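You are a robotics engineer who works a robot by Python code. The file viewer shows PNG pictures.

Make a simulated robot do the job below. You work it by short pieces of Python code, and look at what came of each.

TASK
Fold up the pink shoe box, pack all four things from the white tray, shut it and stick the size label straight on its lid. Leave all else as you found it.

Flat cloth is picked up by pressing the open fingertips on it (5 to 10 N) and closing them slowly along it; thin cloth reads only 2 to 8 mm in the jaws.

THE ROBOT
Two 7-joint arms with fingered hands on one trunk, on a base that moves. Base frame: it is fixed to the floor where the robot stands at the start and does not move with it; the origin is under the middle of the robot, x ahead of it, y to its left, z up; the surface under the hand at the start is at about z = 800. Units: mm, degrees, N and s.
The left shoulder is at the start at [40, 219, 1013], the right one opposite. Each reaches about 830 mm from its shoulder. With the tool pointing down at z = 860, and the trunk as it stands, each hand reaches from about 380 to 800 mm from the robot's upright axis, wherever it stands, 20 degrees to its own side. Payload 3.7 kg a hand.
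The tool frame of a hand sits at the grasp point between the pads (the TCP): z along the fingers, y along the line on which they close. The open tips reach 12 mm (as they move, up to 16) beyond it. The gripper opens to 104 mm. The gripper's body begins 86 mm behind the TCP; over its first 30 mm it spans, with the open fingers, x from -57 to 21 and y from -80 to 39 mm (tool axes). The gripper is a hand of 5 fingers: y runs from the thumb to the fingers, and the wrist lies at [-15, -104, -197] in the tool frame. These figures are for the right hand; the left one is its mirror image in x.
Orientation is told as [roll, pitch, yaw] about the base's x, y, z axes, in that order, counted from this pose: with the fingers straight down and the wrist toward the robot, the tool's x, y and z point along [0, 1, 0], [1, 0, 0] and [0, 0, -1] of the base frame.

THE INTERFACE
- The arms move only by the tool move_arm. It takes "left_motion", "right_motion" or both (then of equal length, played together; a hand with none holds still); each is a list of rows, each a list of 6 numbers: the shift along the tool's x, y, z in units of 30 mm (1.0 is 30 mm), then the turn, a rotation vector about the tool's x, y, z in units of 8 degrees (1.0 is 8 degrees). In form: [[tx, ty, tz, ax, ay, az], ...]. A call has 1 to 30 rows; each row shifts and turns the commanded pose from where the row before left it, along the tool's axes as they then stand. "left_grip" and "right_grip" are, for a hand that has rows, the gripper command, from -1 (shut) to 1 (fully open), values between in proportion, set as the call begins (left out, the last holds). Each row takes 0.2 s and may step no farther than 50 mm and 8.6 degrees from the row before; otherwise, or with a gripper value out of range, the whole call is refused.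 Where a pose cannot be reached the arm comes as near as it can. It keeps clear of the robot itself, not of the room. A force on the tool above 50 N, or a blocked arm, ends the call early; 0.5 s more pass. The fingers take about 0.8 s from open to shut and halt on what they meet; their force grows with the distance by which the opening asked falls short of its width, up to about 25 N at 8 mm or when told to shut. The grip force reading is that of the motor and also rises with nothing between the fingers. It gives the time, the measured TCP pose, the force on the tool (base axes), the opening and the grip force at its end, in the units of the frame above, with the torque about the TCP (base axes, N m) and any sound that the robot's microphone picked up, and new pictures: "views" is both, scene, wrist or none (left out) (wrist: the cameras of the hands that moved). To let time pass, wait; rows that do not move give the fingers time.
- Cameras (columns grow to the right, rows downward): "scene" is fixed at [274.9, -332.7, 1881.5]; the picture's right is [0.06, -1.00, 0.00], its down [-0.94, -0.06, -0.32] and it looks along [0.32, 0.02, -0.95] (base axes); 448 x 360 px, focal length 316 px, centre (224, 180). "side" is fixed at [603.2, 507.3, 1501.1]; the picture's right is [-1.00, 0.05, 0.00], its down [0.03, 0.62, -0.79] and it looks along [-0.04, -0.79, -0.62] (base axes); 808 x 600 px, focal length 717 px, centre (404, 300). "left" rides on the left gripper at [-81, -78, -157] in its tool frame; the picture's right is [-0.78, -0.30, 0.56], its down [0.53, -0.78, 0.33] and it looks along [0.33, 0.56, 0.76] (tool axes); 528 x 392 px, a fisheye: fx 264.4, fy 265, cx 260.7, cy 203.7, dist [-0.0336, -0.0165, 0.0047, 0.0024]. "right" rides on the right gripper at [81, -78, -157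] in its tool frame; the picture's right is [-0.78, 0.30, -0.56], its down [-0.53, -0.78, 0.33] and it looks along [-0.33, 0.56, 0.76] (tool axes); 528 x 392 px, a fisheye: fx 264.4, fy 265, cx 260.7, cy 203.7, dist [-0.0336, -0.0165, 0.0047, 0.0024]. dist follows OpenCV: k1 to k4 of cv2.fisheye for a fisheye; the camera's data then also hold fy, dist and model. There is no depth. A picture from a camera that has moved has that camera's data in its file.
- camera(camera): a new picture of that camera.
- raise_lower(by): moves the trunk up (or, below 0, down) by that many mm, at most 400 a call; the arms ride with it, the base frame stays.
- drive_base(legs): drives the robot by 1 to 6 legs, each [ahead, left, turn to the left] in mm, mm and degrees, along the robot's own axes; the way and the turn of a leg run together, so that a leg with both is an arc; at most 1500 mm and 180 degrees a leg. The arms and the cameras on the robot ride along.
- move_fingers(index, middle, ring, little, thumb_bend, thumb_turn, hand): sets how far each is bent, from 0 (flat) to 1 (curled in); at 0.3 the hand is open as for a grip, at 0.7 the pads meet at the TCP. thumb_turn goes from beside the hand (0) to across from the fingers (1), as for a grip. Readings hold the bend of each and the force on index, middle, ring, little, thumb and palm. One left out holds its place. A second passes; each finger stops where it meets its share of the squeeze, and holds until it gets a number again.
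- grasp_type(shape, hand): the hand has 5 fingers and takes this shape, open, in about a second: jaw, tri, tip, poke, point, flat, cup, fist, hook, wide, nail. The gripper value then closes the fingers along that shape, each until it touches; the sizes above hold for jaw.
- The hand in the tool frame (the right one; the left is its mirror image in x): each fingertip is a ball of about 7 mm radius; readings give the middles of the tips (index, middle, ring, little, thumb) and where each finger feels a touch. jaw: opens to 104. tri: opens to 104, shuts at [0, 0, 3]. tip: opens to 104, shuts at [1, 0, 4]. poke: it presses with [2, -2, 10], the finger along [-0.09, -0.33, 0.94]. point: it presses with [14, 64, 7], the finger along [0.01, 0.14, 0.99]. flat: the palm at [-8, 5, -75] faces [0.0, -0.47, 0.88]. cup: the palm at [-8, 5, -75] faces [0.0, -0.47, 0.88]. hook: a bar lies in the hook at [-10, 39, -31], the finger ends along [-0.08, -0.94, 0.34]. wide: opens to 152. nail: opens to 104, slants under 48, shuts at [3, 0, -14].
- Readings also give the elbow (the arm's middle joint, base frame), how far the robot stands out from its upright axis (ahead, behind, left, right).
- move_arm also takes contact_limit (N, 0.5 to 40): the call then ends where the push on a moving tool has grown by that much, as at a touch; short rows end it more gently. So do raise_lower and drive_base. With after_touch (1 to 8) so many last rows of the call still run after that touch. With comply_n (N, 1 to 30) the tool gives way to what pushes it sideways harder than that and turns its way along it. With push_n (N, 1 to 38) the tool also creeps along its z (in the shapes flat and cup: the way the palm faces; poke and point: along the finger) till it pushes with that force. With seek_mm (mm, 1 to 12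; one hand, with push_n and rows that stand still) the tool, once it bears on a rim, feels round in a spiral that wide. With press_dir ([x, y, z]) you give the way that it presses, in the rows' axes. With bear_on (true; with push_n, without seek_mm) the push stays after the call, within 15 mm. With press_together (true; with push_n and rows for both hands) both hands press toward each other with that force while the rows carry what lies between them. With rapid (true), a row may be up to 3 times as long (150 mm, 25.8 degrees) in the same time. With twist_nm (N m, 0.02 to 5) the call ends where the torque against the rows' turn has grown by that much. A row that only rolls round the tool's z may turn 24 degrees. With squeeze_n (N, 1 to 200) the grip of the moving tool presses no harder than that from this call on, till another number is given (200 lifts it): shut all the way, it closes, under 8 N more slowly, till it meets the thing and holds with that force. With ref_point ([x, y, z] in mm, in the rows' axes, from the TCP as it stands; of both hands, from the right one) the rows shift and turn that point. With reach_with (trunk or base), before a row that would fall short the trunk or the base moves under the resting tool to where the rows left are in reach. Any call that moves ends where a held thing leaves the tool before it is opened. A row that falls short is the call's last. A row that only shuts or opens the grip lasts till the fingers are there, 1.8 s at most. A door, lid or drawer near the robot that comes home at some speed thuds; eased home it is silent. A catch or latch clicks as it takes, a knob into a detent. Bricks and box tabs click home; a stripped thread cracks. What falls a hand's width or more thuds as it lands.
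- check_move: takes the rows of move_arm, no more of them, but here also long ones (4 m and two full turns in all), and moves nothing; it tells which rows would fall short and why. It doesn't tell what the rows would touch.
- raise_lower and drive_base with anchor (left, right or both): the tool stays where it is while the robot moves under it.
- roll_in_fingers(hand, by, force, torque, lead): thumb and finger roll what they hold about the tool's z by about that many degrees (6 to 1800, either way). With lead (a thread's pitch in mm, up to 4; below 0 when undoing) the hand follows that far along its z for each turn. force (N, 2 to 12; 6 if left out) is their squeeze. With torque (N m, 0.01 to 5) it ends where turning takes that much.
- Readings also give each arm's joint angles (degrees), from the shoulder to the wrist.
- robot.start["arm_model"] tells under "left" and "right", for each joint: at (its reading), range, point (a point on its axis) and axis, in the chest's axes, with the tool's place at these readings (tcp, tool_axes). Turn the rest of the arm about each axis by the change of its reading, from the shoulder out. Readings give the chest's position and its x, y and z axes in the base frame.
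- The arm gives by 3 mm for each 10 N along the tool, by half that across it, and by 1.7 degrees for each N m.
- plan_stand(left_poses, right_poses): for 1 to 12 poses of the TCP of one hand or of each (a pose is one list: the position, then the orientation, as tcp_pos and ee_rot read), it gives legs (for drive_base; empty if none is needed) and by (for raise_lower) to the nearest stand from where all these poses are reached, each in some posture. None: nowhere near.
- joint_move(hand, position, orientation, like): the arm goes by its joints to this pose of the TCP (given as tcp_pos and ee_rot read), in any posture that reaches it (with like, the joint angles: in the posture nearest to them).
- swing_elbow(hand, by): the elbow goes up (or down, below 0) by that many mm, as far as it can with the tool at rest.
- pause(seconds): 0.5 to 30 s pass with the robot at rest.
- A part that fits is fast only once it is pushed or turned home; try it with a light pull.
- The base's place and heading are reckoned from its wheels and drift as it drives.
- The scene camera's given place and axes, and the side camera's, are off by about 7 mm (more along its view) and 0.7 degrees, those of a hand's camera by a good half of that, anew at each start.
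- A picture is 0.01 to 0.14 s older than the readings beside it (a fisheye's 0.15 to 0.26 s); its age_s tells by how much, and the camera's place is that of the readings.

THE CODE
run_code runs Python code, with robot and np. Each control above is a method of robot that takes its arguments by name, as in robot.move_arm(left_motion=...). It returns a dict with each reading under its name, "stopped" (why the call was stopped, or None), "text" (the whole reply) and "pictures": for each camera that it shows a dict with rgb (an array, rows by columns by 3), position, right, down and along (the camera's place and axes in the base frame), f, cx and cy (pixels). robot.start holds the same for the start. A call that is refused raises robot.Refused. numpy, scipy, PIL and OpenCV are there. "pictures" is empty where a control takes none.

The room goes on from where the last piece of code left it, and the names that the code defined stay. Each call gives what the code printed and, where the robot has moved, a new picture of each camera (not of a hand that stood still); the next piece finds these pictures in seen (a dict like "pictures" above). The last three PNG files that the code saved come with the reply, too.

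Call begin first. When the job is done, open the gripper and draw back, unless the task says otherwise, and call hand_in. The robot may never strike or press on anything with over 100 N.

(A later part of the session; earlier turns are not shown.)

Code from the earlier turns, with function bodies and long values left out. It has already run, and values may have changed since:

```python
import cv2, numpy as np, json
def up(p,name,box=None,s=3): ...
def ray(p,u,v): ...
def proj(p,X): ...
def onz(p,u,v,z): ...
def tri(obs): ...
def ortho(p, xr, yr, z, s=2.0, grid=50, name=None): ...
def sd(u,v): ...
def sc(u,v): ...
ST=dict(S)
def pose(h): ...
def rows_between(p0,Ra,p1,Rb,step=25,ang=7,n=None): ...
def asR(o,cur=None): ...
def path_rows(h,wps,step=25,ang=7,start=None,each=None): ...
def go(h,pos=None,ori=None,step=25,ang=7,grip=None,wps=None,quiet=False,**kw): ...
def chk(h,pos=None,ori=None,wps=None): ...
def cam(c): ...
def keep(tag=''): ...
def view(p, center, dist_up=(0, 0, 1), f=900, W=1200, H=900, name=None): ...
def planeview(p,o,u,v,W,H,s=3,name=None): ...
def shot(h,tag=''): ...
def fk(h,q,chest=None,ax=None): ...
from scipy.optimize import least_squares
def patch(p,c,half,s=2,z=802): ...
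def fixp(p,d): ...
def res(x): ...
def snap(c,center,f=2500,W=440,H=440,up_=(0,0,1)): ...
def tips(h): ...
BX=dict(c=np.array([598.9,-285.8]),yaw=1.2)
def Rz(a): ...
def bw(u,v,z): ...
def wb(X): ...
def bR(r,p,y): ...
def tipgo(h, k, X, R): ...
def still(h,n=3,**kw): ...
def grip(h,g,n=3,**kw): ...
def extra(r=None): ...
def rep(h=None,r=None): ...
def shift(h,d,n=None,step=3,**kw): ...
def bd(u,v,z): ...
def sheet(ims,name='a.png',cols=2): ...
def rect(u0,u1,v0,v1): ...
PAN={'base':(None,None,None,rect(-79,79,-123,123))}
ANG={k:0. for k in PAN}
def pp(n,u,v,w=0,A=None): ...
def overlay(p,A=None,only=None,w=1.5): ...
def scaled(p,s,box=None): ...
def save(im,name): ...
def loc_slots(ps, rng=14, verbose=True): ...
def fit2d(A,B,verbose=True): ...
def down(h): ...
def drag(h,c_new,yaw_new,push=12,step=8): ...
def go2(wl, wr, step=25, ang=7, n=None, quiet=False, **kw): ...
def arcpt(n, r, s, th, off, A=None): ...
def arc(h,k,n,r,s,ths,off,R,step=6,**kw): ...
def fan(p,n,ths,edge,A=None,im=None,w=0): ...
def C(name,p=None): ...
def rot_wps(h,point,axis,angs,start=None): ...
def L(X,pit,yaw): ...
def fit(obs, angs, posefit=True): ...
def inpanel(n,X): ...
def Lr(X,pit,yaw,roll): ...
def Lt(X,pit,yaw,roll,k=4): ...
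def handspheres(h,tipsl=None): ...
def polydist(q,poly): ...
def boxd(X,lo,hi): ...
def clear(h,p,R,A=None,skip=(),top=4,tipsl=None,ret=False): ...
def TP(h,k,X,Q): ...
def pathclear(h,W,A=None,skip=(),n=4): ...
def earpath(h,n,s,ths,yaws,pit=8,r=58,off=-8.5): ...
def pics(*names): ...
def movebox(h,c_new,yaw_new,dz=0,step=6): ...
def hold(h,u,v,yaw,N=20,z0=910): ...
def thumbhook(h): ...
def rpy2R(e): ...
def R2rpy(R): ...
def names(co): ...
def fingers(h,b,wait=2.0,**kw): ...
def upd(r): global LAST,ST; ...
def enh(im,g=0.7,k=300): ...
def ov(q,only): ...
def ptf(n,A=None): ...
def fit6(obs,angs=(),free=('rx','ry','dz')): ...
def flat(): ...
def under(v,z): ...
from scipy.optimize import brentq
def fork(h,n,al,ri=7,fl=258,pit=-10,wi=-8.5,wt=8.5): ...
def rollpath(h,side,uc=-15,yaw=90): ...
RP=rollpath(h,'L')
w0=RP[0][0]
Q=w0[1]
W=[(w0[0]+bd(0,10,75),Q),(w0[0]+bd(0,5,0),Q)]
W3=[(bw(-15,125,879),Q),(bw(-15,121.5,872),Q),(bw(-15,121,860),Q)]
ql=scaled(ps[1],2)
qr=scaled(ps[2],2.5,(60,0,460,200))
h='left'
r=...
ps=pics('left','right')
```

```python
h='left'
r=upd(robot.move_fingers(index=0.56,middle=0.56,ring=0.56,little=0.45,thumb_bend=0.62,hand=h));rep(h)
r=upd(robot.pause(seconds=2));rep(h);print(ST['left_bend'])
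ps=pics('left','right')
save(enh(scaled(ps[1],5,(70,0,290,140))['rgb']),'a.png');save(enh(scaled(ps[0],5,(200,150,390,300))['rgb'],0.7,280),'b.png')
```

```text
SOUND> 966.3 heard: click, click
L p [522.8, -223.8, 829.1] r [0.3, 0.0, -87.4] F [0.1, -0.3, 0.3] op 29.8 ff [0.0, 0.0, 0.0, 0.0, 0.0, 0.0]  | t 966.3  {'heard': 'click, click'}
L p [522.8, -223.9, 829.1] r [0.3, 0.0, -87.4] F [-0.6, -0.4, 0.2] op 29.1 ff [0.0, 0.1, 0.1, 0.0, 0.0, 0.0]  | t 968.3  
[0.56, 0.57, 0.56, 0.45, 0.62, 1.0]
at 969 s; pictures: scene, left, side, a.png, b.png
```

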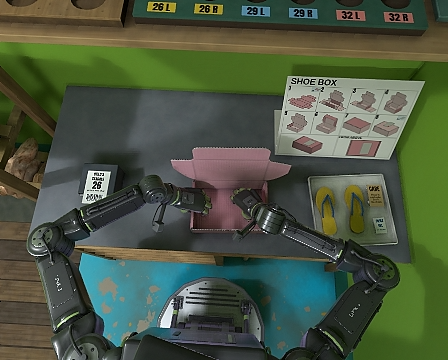

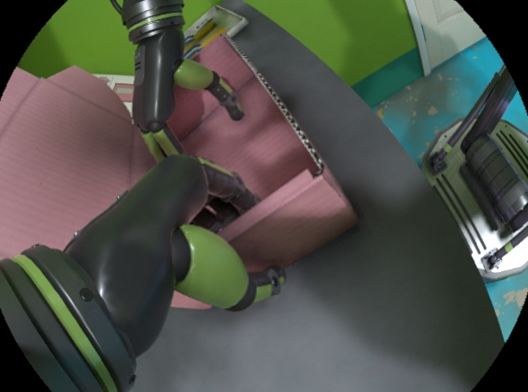

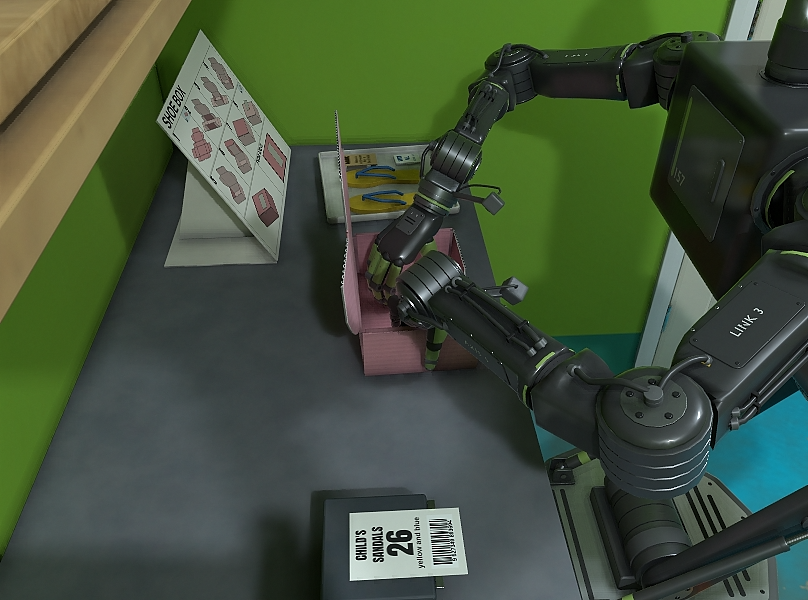

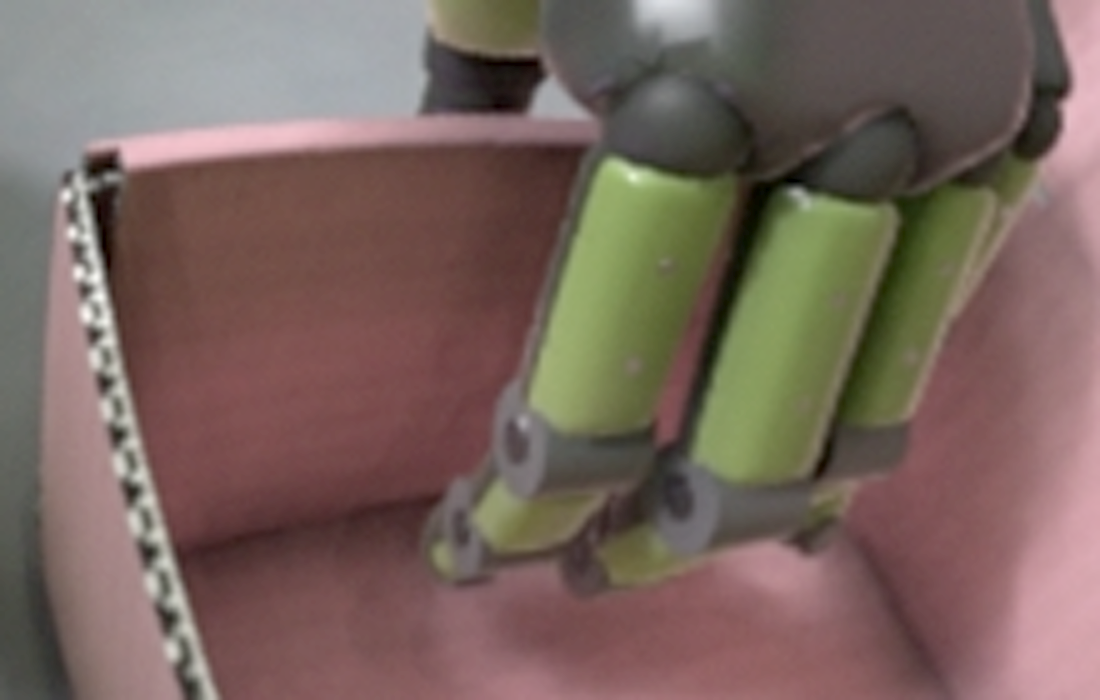

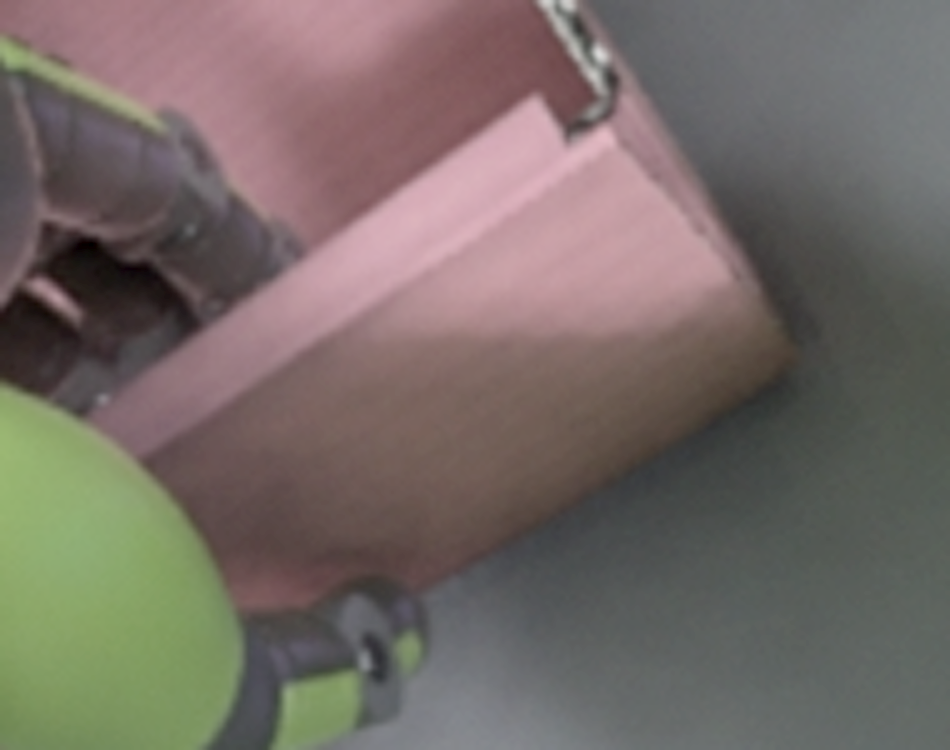

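```python
h='left';hr='right'
ANG.update(OL=90,SL=90,IL=90.7,FeL=90,BeL=90)
pc,Rc=pose(h)
go(h,wps=[(pc+[0,0,75],Rc),(pc+bd(-20,90,160),bR(0,0,-70))],step=12)
grip(h,-0.2,n=6,squeeze_n=12);print(ST['left_shape'],ST['left_fingertips'])
ps=pics('side','left','right')
qs=scaled(ps[0],2.6,(250,100,530,480));ql=scaled(ps[1],2);qr=scaled(ps[2],2)
save(overlay(qs),'a.png');save(overlay(ql),'b.png');save(overlay(qr),'c.png')
```

```text
L p [499.5, -136.2, 988.1] r [0.0, -0.2, -67.6] F [0.1, -0.2, 0.8] op 29.1 ff [0.1, 0.0, 0.0, 0.1, 0.1, 0.0]  | t 973.5  
jaw [[-5.6, 27.0, 4.1], [10.6, 27.5, 2.8], [27.4, 28.7, -0.2], [42.1, 31.0, -12.2], [-0.2, -29.5, 2.7]]
at 975 s; pictures: scene, left, side, a.png, b.png, c.png
```

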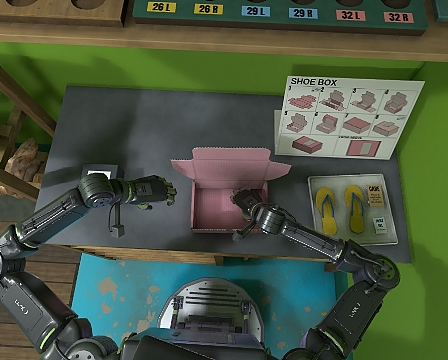

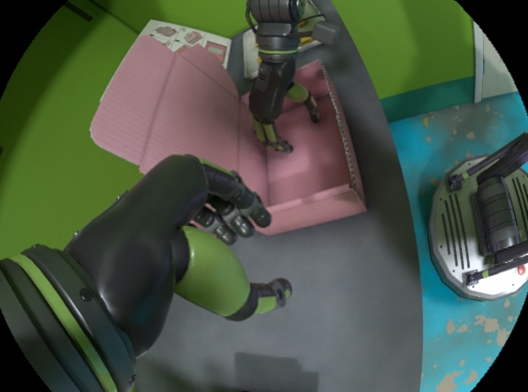

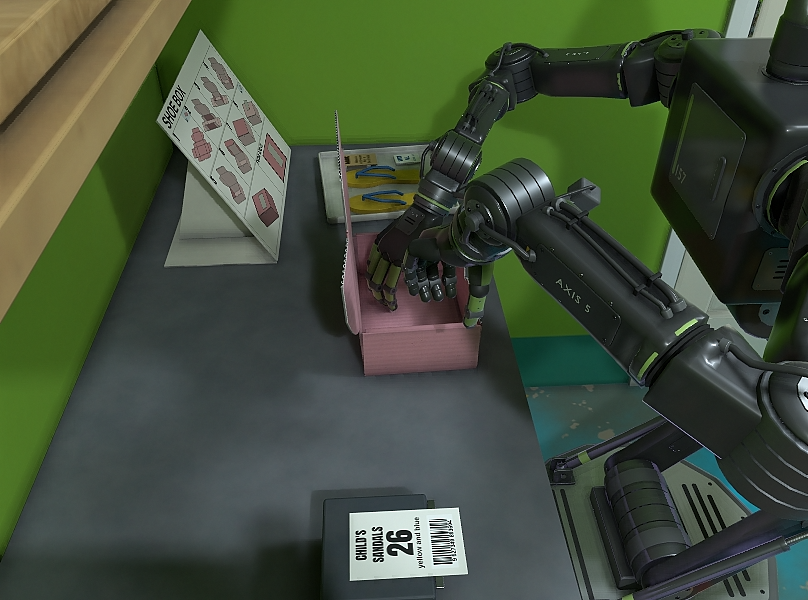

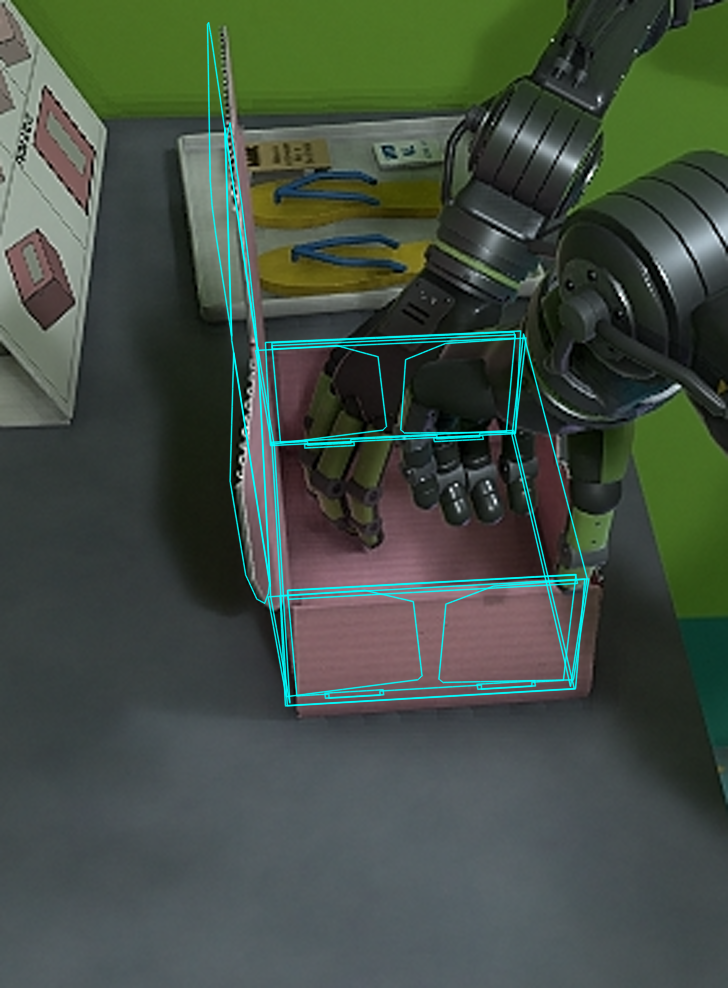

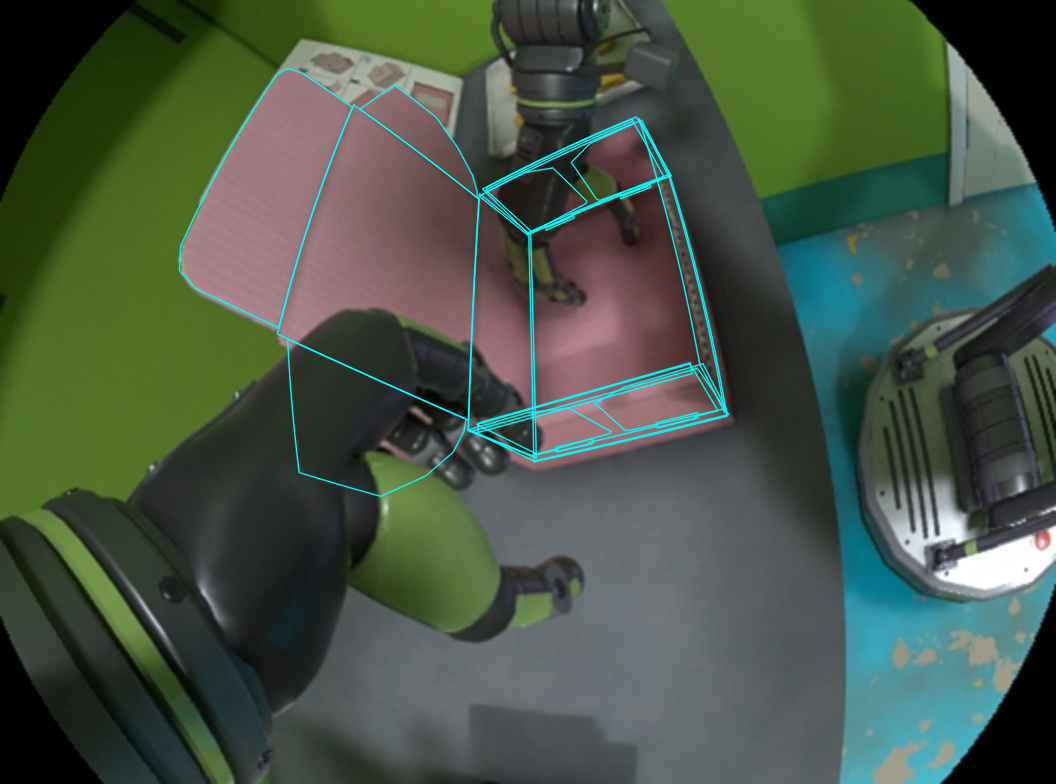

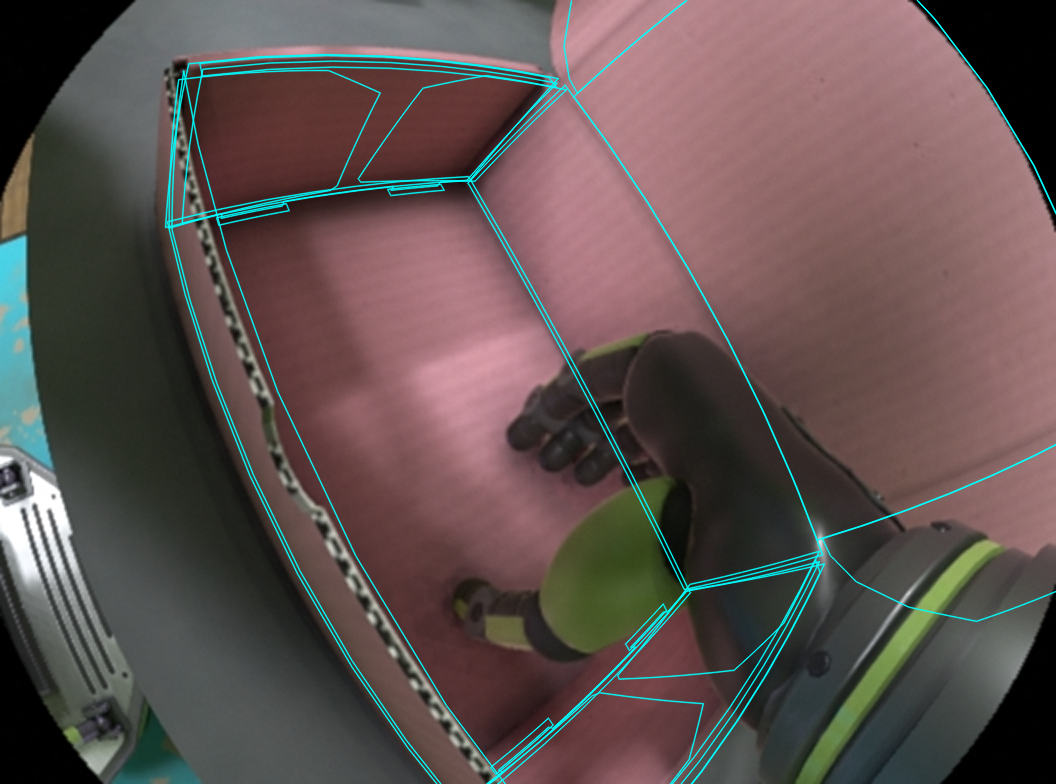

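```python
from scipy.ndimage import map_coordinates,gaussian_filter
def _samples(step=7):
    S_=[]
    for n,(par,o,ax,poly) in PAN.items():
        if n[1:2]=='e' or n[0]=='I': continue
        P_=np.array(poly,float)
        for i in range(len(P_)):
            a,b=P_[i],P_[(i+1)%len(P_)];L=np.linalg.norm(b-a);m=max(1,int(L/step))
            for t in (np.arange(m)+.5)/m:
                for w in(-1.5,1.5): S_.append((n,[*(a+(b-a)*t),w],[*((b-a)/L),0]))
    return np.array([s[0] for s in S_]),np.array([s[1] for s in S_]),np.array([s[2] for s in S_])
_SN,_SP,_SD=_samples()
def _world(idx=None):
    N_,P_,D_=(_SN,_SP,_SD) if idx is None else (_SN[idx],_SP[idx],_SD[idx])
    X=np.zeros_like(P_);D=np.zeros_like(P_)
    for n in set(N_):
        R,t=ptf(n);m=N_==n;X[m]=P_[m]@R.T+t;D[m]=D_[m]@R.T
    return X,D
def _mask(p,s=3):
    H,Wd=p['rgb'].shape[:2];m=np.zeros((H*s,Wd*s),np.uint8)
    for n in PAN:
        R,t=ptf(n);poly=PAN[n][3]
        for w in(-1.5,0,1.5):
            X=np.array([t+R@np.array([u,v,w]) for u,v in poly]);X=np.vstack([np.linspace(X[i],X[(i+1)%len(X)],8) for i in range(len(X))])
            cv2.fillPoly(m,[np.round(((proj(p,X)+.5)*s-.5)*16).astype(np.int32)],1,cv2.LINE_8,4)
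    return cv2.morphologyEx(m,cv2.MORPH_CLOSE,np.ones((7,7),np.uint8))
def autofit(pics_,angs=(),posefit=True,Rs=(10,6,4,3),free=(),show=False):
    Fs=[]
    for p in pics_:
        im=p['rgb'].astype(float);Fs.append(gaussian_filter(np.clip((im[...,0]-im[...,1])/(im.sum(-1)+30),-0.0,0.07),0.6))
    def getx(): return ([*BX['c'],BX['yaw']] if posefit else [])+[BX.get(k,0.) for k in free]+[ANG[a] for a in angs]
    def setx(x):
        if posefit: BX['c']=np.array(x[:2]);BX['yaw']=float(x[2]);x=x[3:]
        for k,t in zip(free,x): BX[k]=float(t)
        for a,t in zip(angs,x[len(free):]): ANG[a]=float(t)
    for Rr in Rs:
        X,D=_world();M=[]
        for p,F_ in zip(pics_,Fs):
            m=_mask(p);uv=proj(p,X);tn=proj(p,X+D)-uv;tn/=np.linalg.norm(tn,axis=1)[:,None]+1e-9;nr=np.stack([tn[:,1],-tn[:,0]],1)
            H,Wd=F_.shape;ins=(uv[:,0]>4)&(uv[:,0]<Wd-5)&(uv[:,1]>4)&(uv[:,1]<H-5)
            if p.get('model')=='fisheye': ins&=np.hypot(uv[:,0]-p['cx'],uv[:,1]-p['cy'])<255
            at=lambda q:map_coordinates(m,((q[:,::-1]+.5)*3-.5).T,order=0)
            a,b=at(uv+0.9*nr)+at(uv+3*nr),at(uv-0.9*nr)+at(uv-3*nr)
            nr[b==0]*=-1;idx=np.where(ins&((a==0)!=(b==0)))[0]
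            ts=np.arange(-Rr,Rr+.01,.25);q=uv[idx,None]+ts[None,:,None]*nr[idx,None]
            v=map_coordinates(F_,[q[...,1],q[...,0]],order=1);g=v[:,:-4]-v[:,4:];j=g.argmax(1);ar=np.arange(len(idx))
            good=(g[ar,j]>0.015)&(j>0)&(j<g.shape[1]-1)&(v[ar,np.minimum(j+9,len(ts)-1)]<0.025)
            M.append((p,idx[good],q[ar,j+2][good],nr[idx][good]))
        x0=np.array(getx())
        def f(x):
            setx(x);r=[((proj(p,_world(i)[0])-q)*n).sum(1) for p,i,q,n in M if len(i)]
            return np.concatenate(r+[0.02*(x-x0)])
        s=least_squares(f,x0,loss='cauchy',f_scale=max(0.7,Rr/4),x_scale=1.,diff_step=None);setx(s.x)
    print('fit c',BX['c'].round(1),'yaw %.1f'%BX['yaw'],{k:round(BX[k],1) for k in free},{a:round(ANG[a],1) for a in angs},'n',[len(m[1]) for m in M],'med %.2f'%np.median(np.abs(s.fun)))
import time
t0=time.time()
autofit(ps,angs=('B','lid','tuck','WL','WR','F'))
print(time.time()-t0)
def show3(ps,A=None,only=None):
    out=[]
    for p in ps:
        if p.get('model')=='fisheye': out.append(overlay(scaled(p,1.4),A,only))
        elif p['rgb'].shape[1]>800:
            c=proj(p,bw(20,0,900))[0];x0=int(np.clip(c[0]-161,0,808-322));y0=int(np.clip(c[1]-130,0,600-239))
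            out.append(cv2.resize(overlay(scaled(p,2.3,(x0,y0,x0+321,y0+239)),A,only),(739,549)))
        else:
            c=proj(p,bw(20,0,900))[0];x0=int(c[0]-92);y0=int(c[1]-68)
            out.append(cv2.resize(overlay(scaled(p,4,(x0,y0,x0+185,y0+137)),A,only),(739,549)))
    sheet(out,'a.png')
show3(ps)
```

```text
fit c [ 541.3 -338.2] yaw 3.6 {} {'B': 88.5, 'lid': -1.3, 'tuck': -0.0, 'WL': -9.1, 'WR': -1.4, 'F': 88.6} n [226, 237, 84] med 0.40
2.6532483100891113
at 975 s; pictures: a.png
```

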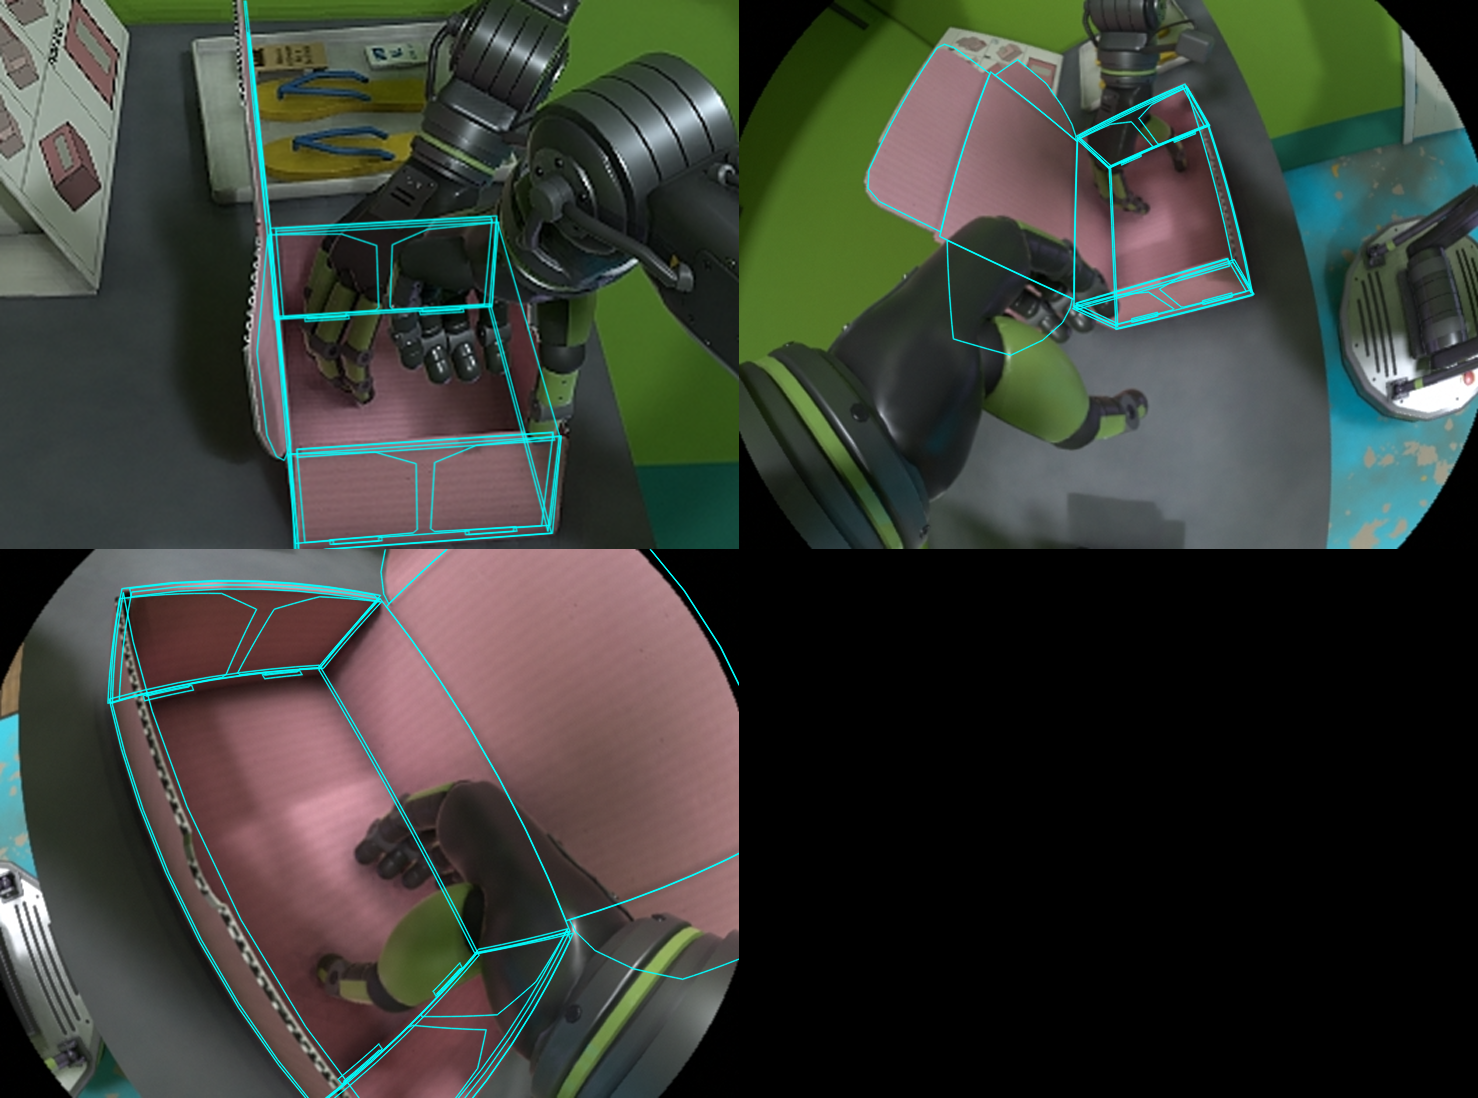

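```python
ANG.update(WL=-5,WR=0,B=87.5,lid=-0.5,F=87)
def tfork(h,th,var='A',ri=10,vv=84,tilt=(0,0),wi=8.5,wt=-8.5):
    # var A: index inside at the crease, thumb outside near the edge ; var B: thumb inside at the crease, index outside
    A=dict(ANG);A['tuck']=th;ft=np.array(ST[h+'_fingertips']);sg=1 if h=='left' else -1
    z=bd(np.tan(np.radians(tilt[0])),-sg,-np.tan(np.radians(tilt[1])));z/=np.linalg.norm(z)
    e1=bd(0,0,1);e1=e1-z*(e1@z);e1/=np.linalg.norm(e1);e2=np.cross(z,e1);e2*=np.sign(e2@bd(-1,0,0))
    ki,ko=(0,4) if var=='A' else (4,0)
    Xi=arcpt('tuck',ri,sg*vv,th,wi,A);Rn,tn=ptf('tuck',A)
    def mk(a):
        d=e1*np.cos(np.radians(a))+e2*np.sin(np.radians(a));y=-d if var=='A' else d
        Q=np.stack([np.cross(y,z),y,z],1);return tipgo(h,ki,Xi,Q),Q
    def f(a):
        P,Q=mk(a);return ((P+Q@ft[ko]-tn)@Rn)[2]-wt
    a=brentq(f,th-85,th+15);P,Q=mk(a)
    return (P,Q),A,a,(P+Q@ft[ko]-tn)@Rn
h='left'
for var in 'AB':
  for tilt in ((0,0),(15,10)):
    Wv=[]
    for th in (0,30,65,98):
        w,A,a,t=tfork(h,th,var,tilt=tilt);Wv.append(w);print(var,tilt,th,round(a),w[0].round(),t.round(),clear(h,*w,A=A,top=5))
    w0=Wv[0];r=robot.check_move(left_motion=path_rows(h,[(w0[0]+bd(0,120,0),w0[1])]+Wv,150,30));print(r['text'].split('\n')[0][:300])
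    print(robot.plan_stand(left_poses=[[*map(float,p_),*map(float,R2rpy(Q_))] for p_,Q_ in Wv])['text'])
```

```text
A (0, 0) 0 -26 [ 625. -245. 1069.] [374.  85.  -8.] th/tuck:-1 f0/tuck:-1 f0/lid:3 f0/WL:5 f1/tuck:15
A (0, 0) 30 4 [ 607. -246. 1064.] [374.  85.  -9.] th/tuck:-1 f0/WL:-1 f0/lid:-1 f0/tuck:-0 f1/tuck:15
A (0, 0) 65 39 [ 592. -247. 1047.] [374.  85.  -8.] f0/WL:-10 f0/lid:-10 f1/WL:-1 f1/lid:-1 th/tuck:-1
A (0, 0) 98 72 [ 590. -247. 1026.] [374.  85.  -9.] f1/WL:-10 f2/WL:-9 f0/lid:-9 f2/lid:-8 f1/lid:-7
left hand would fall short: row 6, 7, 8, 9, 10, 11, 12 (row 6: joint 6, 7 at its end (1 is at the shoulder); short by 26.0 mm and 31.0 degrees; another posture of the arm reaches the last pose; with reach_with the robot looks for a place from which the rows are in reach)
legs: [[0.0, 0.0, -15.0]]
by: 0.0
A (15, 10) 0 -24 [ 624. -248. 1070.] [374.  81.  -9.] th/tuck:-1 f0/tuck:-1 f0/lid:4 f0/WL:13 f1/tuck:14
A (15, 10) 30 6 [ 606. -253. 1064.] [373.  73.  -8.] th/tuck:-1 f0/tuck:-0 f0/lid:4 f0/WL:7 f1/tuck:15
A (15, 10) 65 40 [ 593. -255. 1047.] [372.  68.  -9.] f0/WL:-2 f0/lid:-2 th/tuck:-1 f0/tuck:-0 f1/WL:7
A (15, 10) 98 72 [ 590. -255. 1027.] [372.  69.  -9.] f1/WL:-10 f0/WL:-10 f0/lid:-8 f1/lid:-8 f2/WL:-2
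left hand would fall short: row 6, 7, 8, 9, 10, 11, 12, 13 (row 6: joint 7 at its end (1 is at the shoulder); short by 16.0 mm and 19.0 degrees; another posture of the arm reaches the last pose; with reach_with the robot looks for a place from which the rows are in reach)
legs: []
by: 0.0
B (0, 0) 0 -26 [ 631. -246. 1069.] [374.  83.  -9.] th/tuck:-1 f0/tuck:-0 th/lid:3 th/WL:6 flange/WL:7
B (0, 0) 30 4 [ 612. -247. 1067.] [374.  83.  -9.] th/tuck:-1 f0/tuck:-0 th/lid:2 th/WL:3 flange/WL:5
B (0, 0) 65 39 [ 595. -248. 1052.] [374.  83.  -9.] th/WL:-5 th/lid:-3 th/tuck:-1 f0/tuck:-0 flange/WL:9
B (0, 0) 98 72 [ 589. -248. 1032.] [374.  83.  -9.] th/WL:-10 th/lid:-8 th/tuck:-1 f0/tuck:-0 palm/WL:9
every row is in reach
legs: [[0.0, 0.0, -30.0]]
by: 0.0
B (15, 10) 0 -24 [ 630. -247. 1070.] [374.  79.  -8.] th/tuck:-1 f0/tuck:-1 th/lid:4 th/WL:14 f1/tuck:14
B (15, 10) 30 7 [ 612. -253. 1067.] [372.  71.  -9.] th/tuck:-1 f0/tuck:-0 th/lid:4 th/WL:10 f1/tuck:14
B (15, 10) 65 40 [ 596. -257. 1052.] [371.  66.  -9.] th/tuck:-1 f0/tuck:-0 th/lid:3 th/WL:3 f1/tuck:15
B (15, 10) 98 71 [ 590. -257. 1033.] [371.  66.  -9.] th/lid:-4 th/WL:-4 th/tuck:-1 f0/tuck:-0 f1/tuck:15
every row is in reach
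legs: [[0.0, 0.0, -15.0]]
by: 0.0
at 975 s; pictures: scene, side
```

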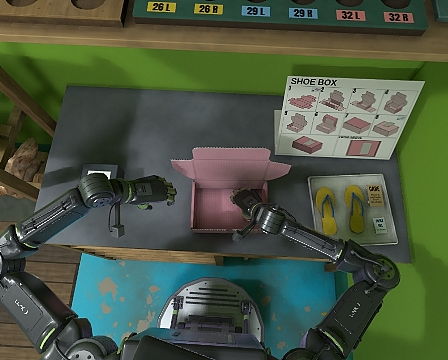

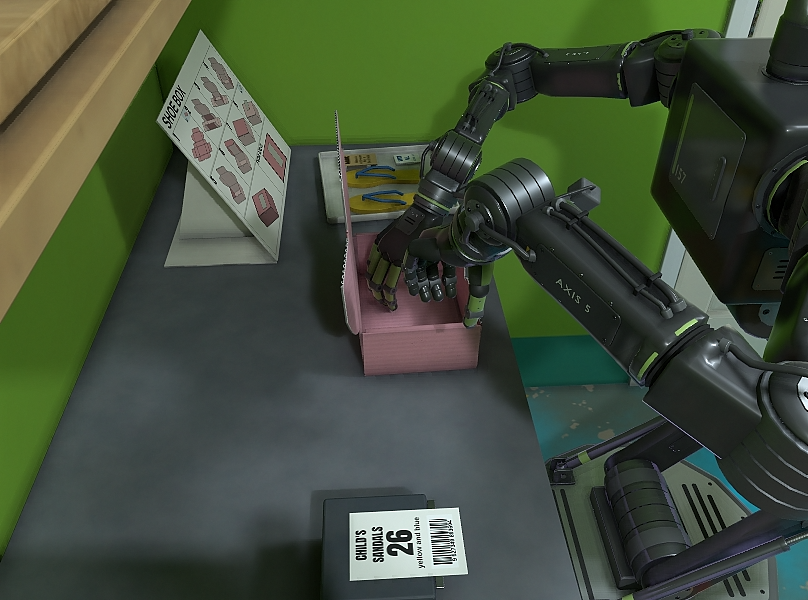

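```python
h='left'
wo,A,a,t=tfork(h,0,'B',ri=24,vv=84,tilt=(8,5),wi=21,wt=-21);print(a,t.round(),clear(h,*wo,top=5))
Wa=[(wo[0]+bd(0,125,0),wo[1]),(wo[0]+bd(0,60,0),wo[1])]
ths=(0,15,30,45,60,75,86,96);tl=[(10,5),(12,5),(14,5),(16,5),(18,5),(21,5),(23,5),(24,5)]
TK=[tfork(h,th,'B',ri=10.5,tilt=t_) for th,t_ in zip(ths,tl)]
for w,A,a,t in TK: print(A['tuck'],round(a),t.round(),clear(h,*w,A=A,top=6))
pathclear(h,Wa+[wo,TK[0][0]],n=3)
r=chk(h,wps=Wa+[wo]+[k[0] for k in TK])
assert 'every row' in r['text']
go(h,wps=Wa,step=15,ang=6);print(ST['left_joint angles'],ST['left_elbow'])
ps=pics('side','left','right')
autofit(ps,angs=('B','lid','WL'),posefit=False)
show3(ps)
```

```text
-55.866755269188296 [372.  86. -21.] th/tuck:12 f0/tuck:12 f1/tuck:22 th/lid:22 palm/WL:25
0 -25 [375.  81.  -9.] th/tuck:-1 f0/tuck:-0 th/lid:4 th/WL:11 f1/tuck:14 palm/WL:19
15 -10 [374.  79.  -8.] th/tuck:-1 f0/tuck:-1 th/lid:4 th/WL:10 f1/tuck:14 flange/WL:20
30 6 [374.  75.  -8.] th/tuck:-1 f0/tuck:-1 th/lid:4 th/WL:9 f1/tuck:14 flange/WL:20
45 21 [373.  72.  -9.] th/tuck:-1 f0/tuck:-0 th/lid:4 th/WL:8 f1/tuck:14 flange/WL:21
60 36 [372.  68.  -9.] th/tuck:-1 f0/tuck:-0 th/lid:4 th/WL:6 f1/tuck:14 flange/WL:23
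75 50 [371.  63.  -9.] th/tuck:-1 f0/tuck:-0 th/lid:3 th/WL:4 f1/tuck:15 flange/WL:26
86 61 [369.  61.  -9.] th/tuck:-1 f0/tuck:-0 th/lid:1 th/WL:3 f1/tuck:15 palm/tuck:26
96 70 [369.  59.  -8.] th/tuck:-1 f0/tuck:-1 th/lid:-0 th/WL:1 f1/tuck:15 palm/tuck:25
   f3/WL:38 f2/WL:40 f1/WL:50
   f2/WL:44 f1/WL:49 f3/WL:54
   th/WL:58 f2/WL:77 f1/WL:82
--
   th/WL:51 f2/WL:70 f3/WL:71
   th/WL:44 th/tuck:52 th/lid:53
   th/tuck:33 f0/tuck:35 th/lid:36
--
   th/tuck:17 f0/tuck:20 th/lid:25
   th/tuck:12 f0/tuck:12 f1/tuck:22
   th/tuck:12 f0/tuck:12 f1/tuck:22
--
   th/tuck:8 f0/tuck:8 th/lid:16
   th/tuck:4 f0/tuck:4 th/lid:10
   th/tuck:-1 f0/tuck:-1 th/lid:4
--
every row is in reach
left fingertips at the last pose, as now bent (base frame): [[567.0, -278.0, 1037.0], [571.0, -276.0, 1054.0], [574.0, -272.0, 1069.0], [572.0, -261.0, 1085.0], [614.0, -250.0, 1024.0]]
L p [624.0, -184.7, 1073.7] r [-83.9, -34.0, 8.1] F [0.4, -0.7, 0.4] op 41.9 ff [0.1, 0.0, 0.1, 0.1, 0.1, 0.1]  | t 980.0  
[36.8, 44.6, -34.2, 103.3, 137.9, -12.2, -18.2] [268.9, 146.3, 941.6]
fit c [ 541.3 -338.2] yaw 3.6 {} {'B': 88.0, 'lid': -0.6, 'WL': -9.4} n [174, 98, 77] med 0.79
at 981 s; pictures: scene, left, side, a.png
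```

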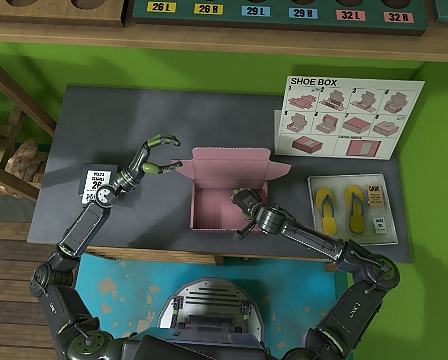

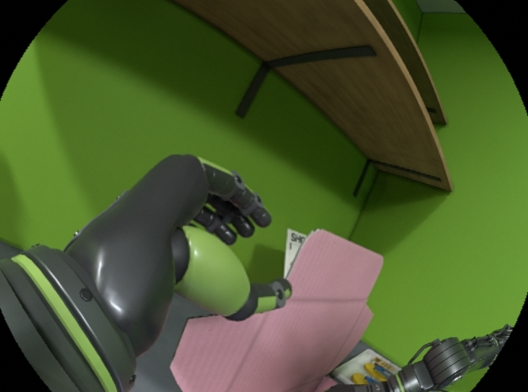

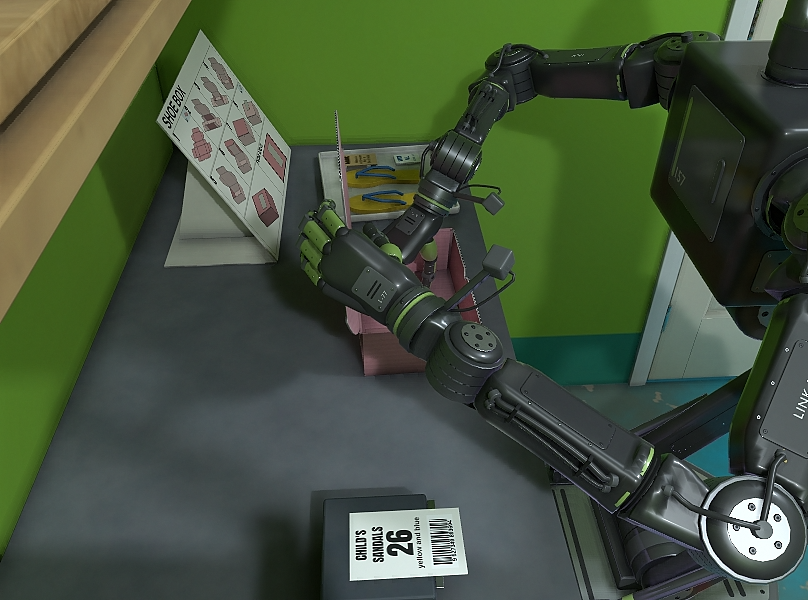

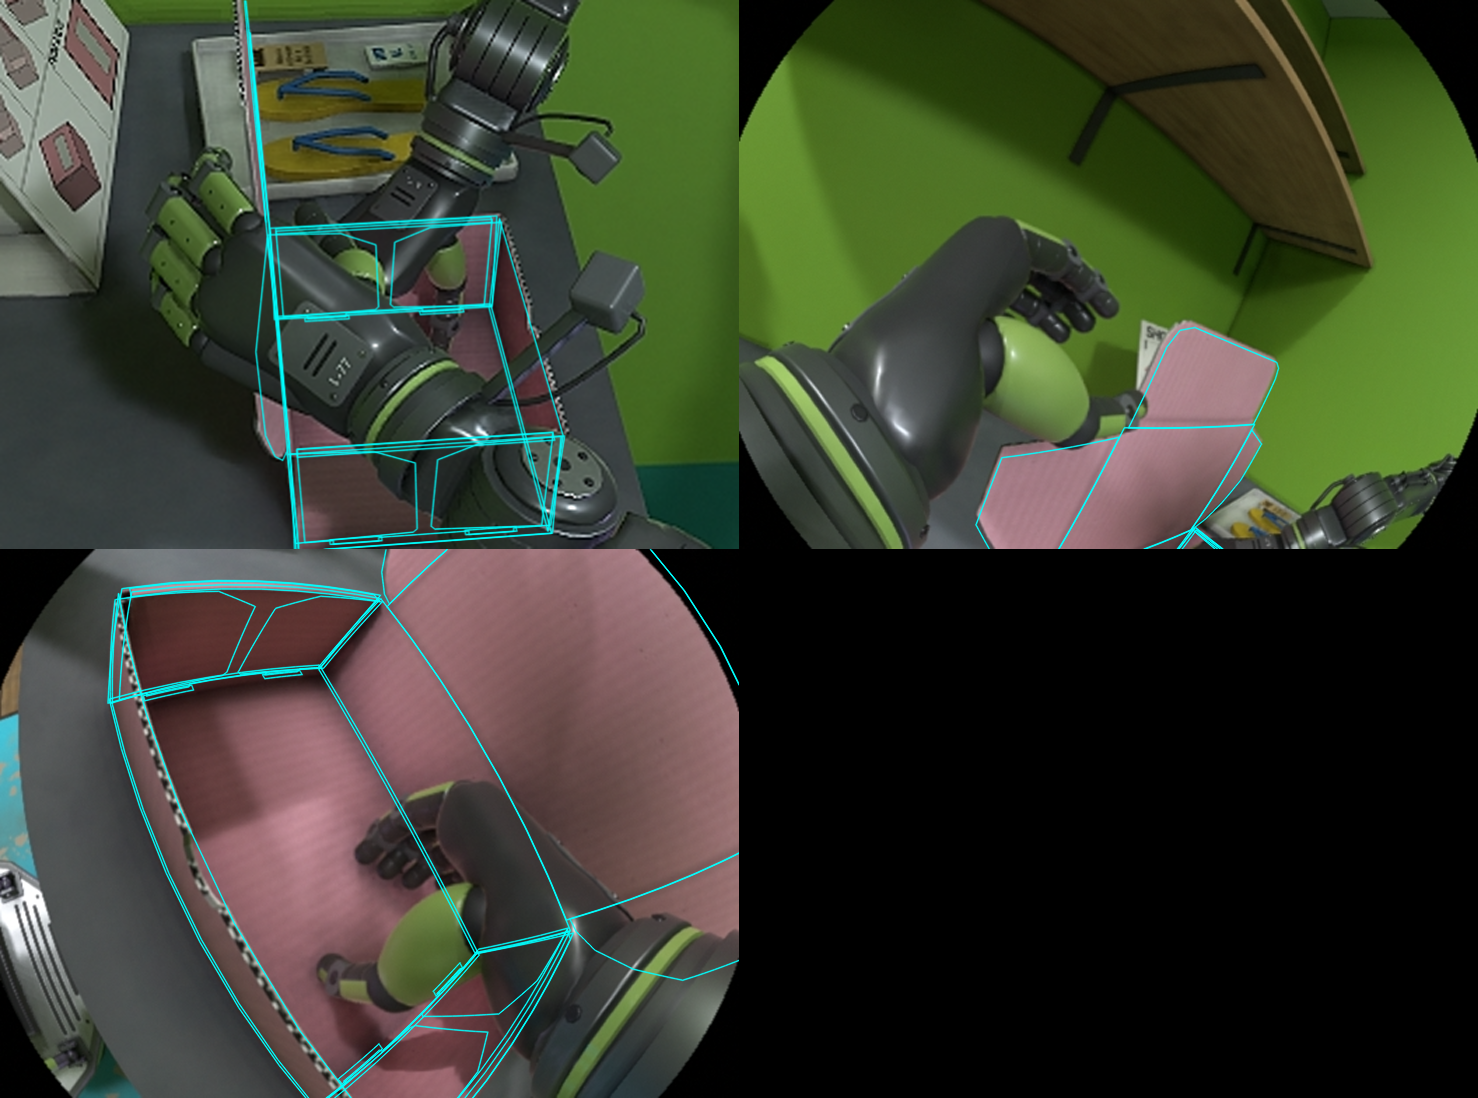

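```python
h='left'
ANG.update(B=87.3,lid=-0.7,WL=-7)
wo=tfork(h,0,'B',ri=24,vv=84,tilt=(8,5),wi=21,wt=-21)[0]
TK=[tfork(h,th,'B',ri=11.5,tilt=t_) for th,t_ in zip(ths,tl)]
go(h,wps=[wo],step=8,contact_limit=3)
for w,A,a,t in TK:
    r=go(h,wps=[w],step=5,ang=4,quiet=True);print(A['tuck'],ST['left_force'],ST['left_finger forces'],r.get('left_touch'),ST['right_tcp_pos'],ST['left_elbow'])
    if r['stopped'] or np.linalg.norm(ST['left_force'])>7 or max(ST['left_finger forces'])>10: break
ANG['tuck']=A['tuck']
ps=pics('side','left','right')
autofit(ps,angs=('B','lid','tuck','WL'),posefit=False)
show3(ps)
```

```text
L p [632.0, -243.4, 1073.5] r [-83.9, -33.5, 8.2] F [-0.5, 0.3, 0.2] op 41.9 ff [0.1, 0.1, 0.0, 0.0, 0.0, 0.0]  | t 983.3  
0 [-0.7, 0.4, 0.0] [0.3, 0.0, 0.0, 0.0, 0.4, 0.1] [None, None, None, None, [6.2, -26.2, 4.4]] [545.9, -382.4, 814.2] [294.5, 17.0, 871.1]
15 [-0.8, 0.8, 0.9] [2.4, 0.0, 0.0, 0.1, 3.0, 0.0] [[-9.3, 31.1, -3.9], None, None, None, [3.6, -27.2, 3.6]] [545.9, -382.5, 814.2] [299.1, 0.8, 871.3]
30 [-0.8, 1.4, 3.4] [5.3, 0.0, 0.1, 0.0, 4.1, 0.0] [[-8.2, 34.1, -7.2], None, None, None, [1.7, -24.9, 4.6]] [545.8, -382.5, 814.2] [303.7, -14.1, 871.0]
45 [-1.8, 3.2, 4.1] [6.7, 0.0, 0.0, 0.0, 3.5, 0.0] [[-8.3, 33.6, -9.8], None, None, None, [0.8, -25.2, 4.2]] [545.8, -382.5, 814.2] [313.7, -12.0, 873.8]
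60 [-1.3, 3.1, 4.3] [4.3, 0.0, 0.1, 0.0, 1.4, 0.1] [[-11.0, 36.1, -14.1], None, None, None, [4.9, -24.2, 3.2]] [545.8, -382.6, 814.2] [322.3, -10.5, 884.3]
75 [-2.2, 0.7, 3.8] [3.9, 0.0, 0.0, 0.0, 1.9, 0.0] [[-11.4, 33.8, -13.0], None, None, None, [4.3, -28.6, 4.0]] [545.8, -382.7, 814.2] [325.7, -2.6, 889.0]
86 [-1.5, 1.1, 4.9] [3.9, 0.1, 0.1, 0.0, 0.8, 0.0] [[-8.8, 27.9, 3.7], None, None, None, [5.9, -32.8, 4.0]] [545.8, -382.7, 814.2] [325.0, -0.1, 893.0]
96 [-0.7, 1.5, 4.0] [3.8, 0.1, 0.0, 0.0, 1.6, 0.1] [[-9.0, 26.0, 4.6], None, None, None, [3.3, -41.5, -13.9]] [545.9, -382.6, 814.2] [330.6, 5.8, 901.0]
fit c [ 541.3 -338.2] yaw 3.6 {} {'B': 87.1, 'lid': 1.4, 'tuck': 75.6, 'WL': -7.3} n [192, 97, 73] med 0.86
at 994 s; pictures: scene, left, side, a.png
```

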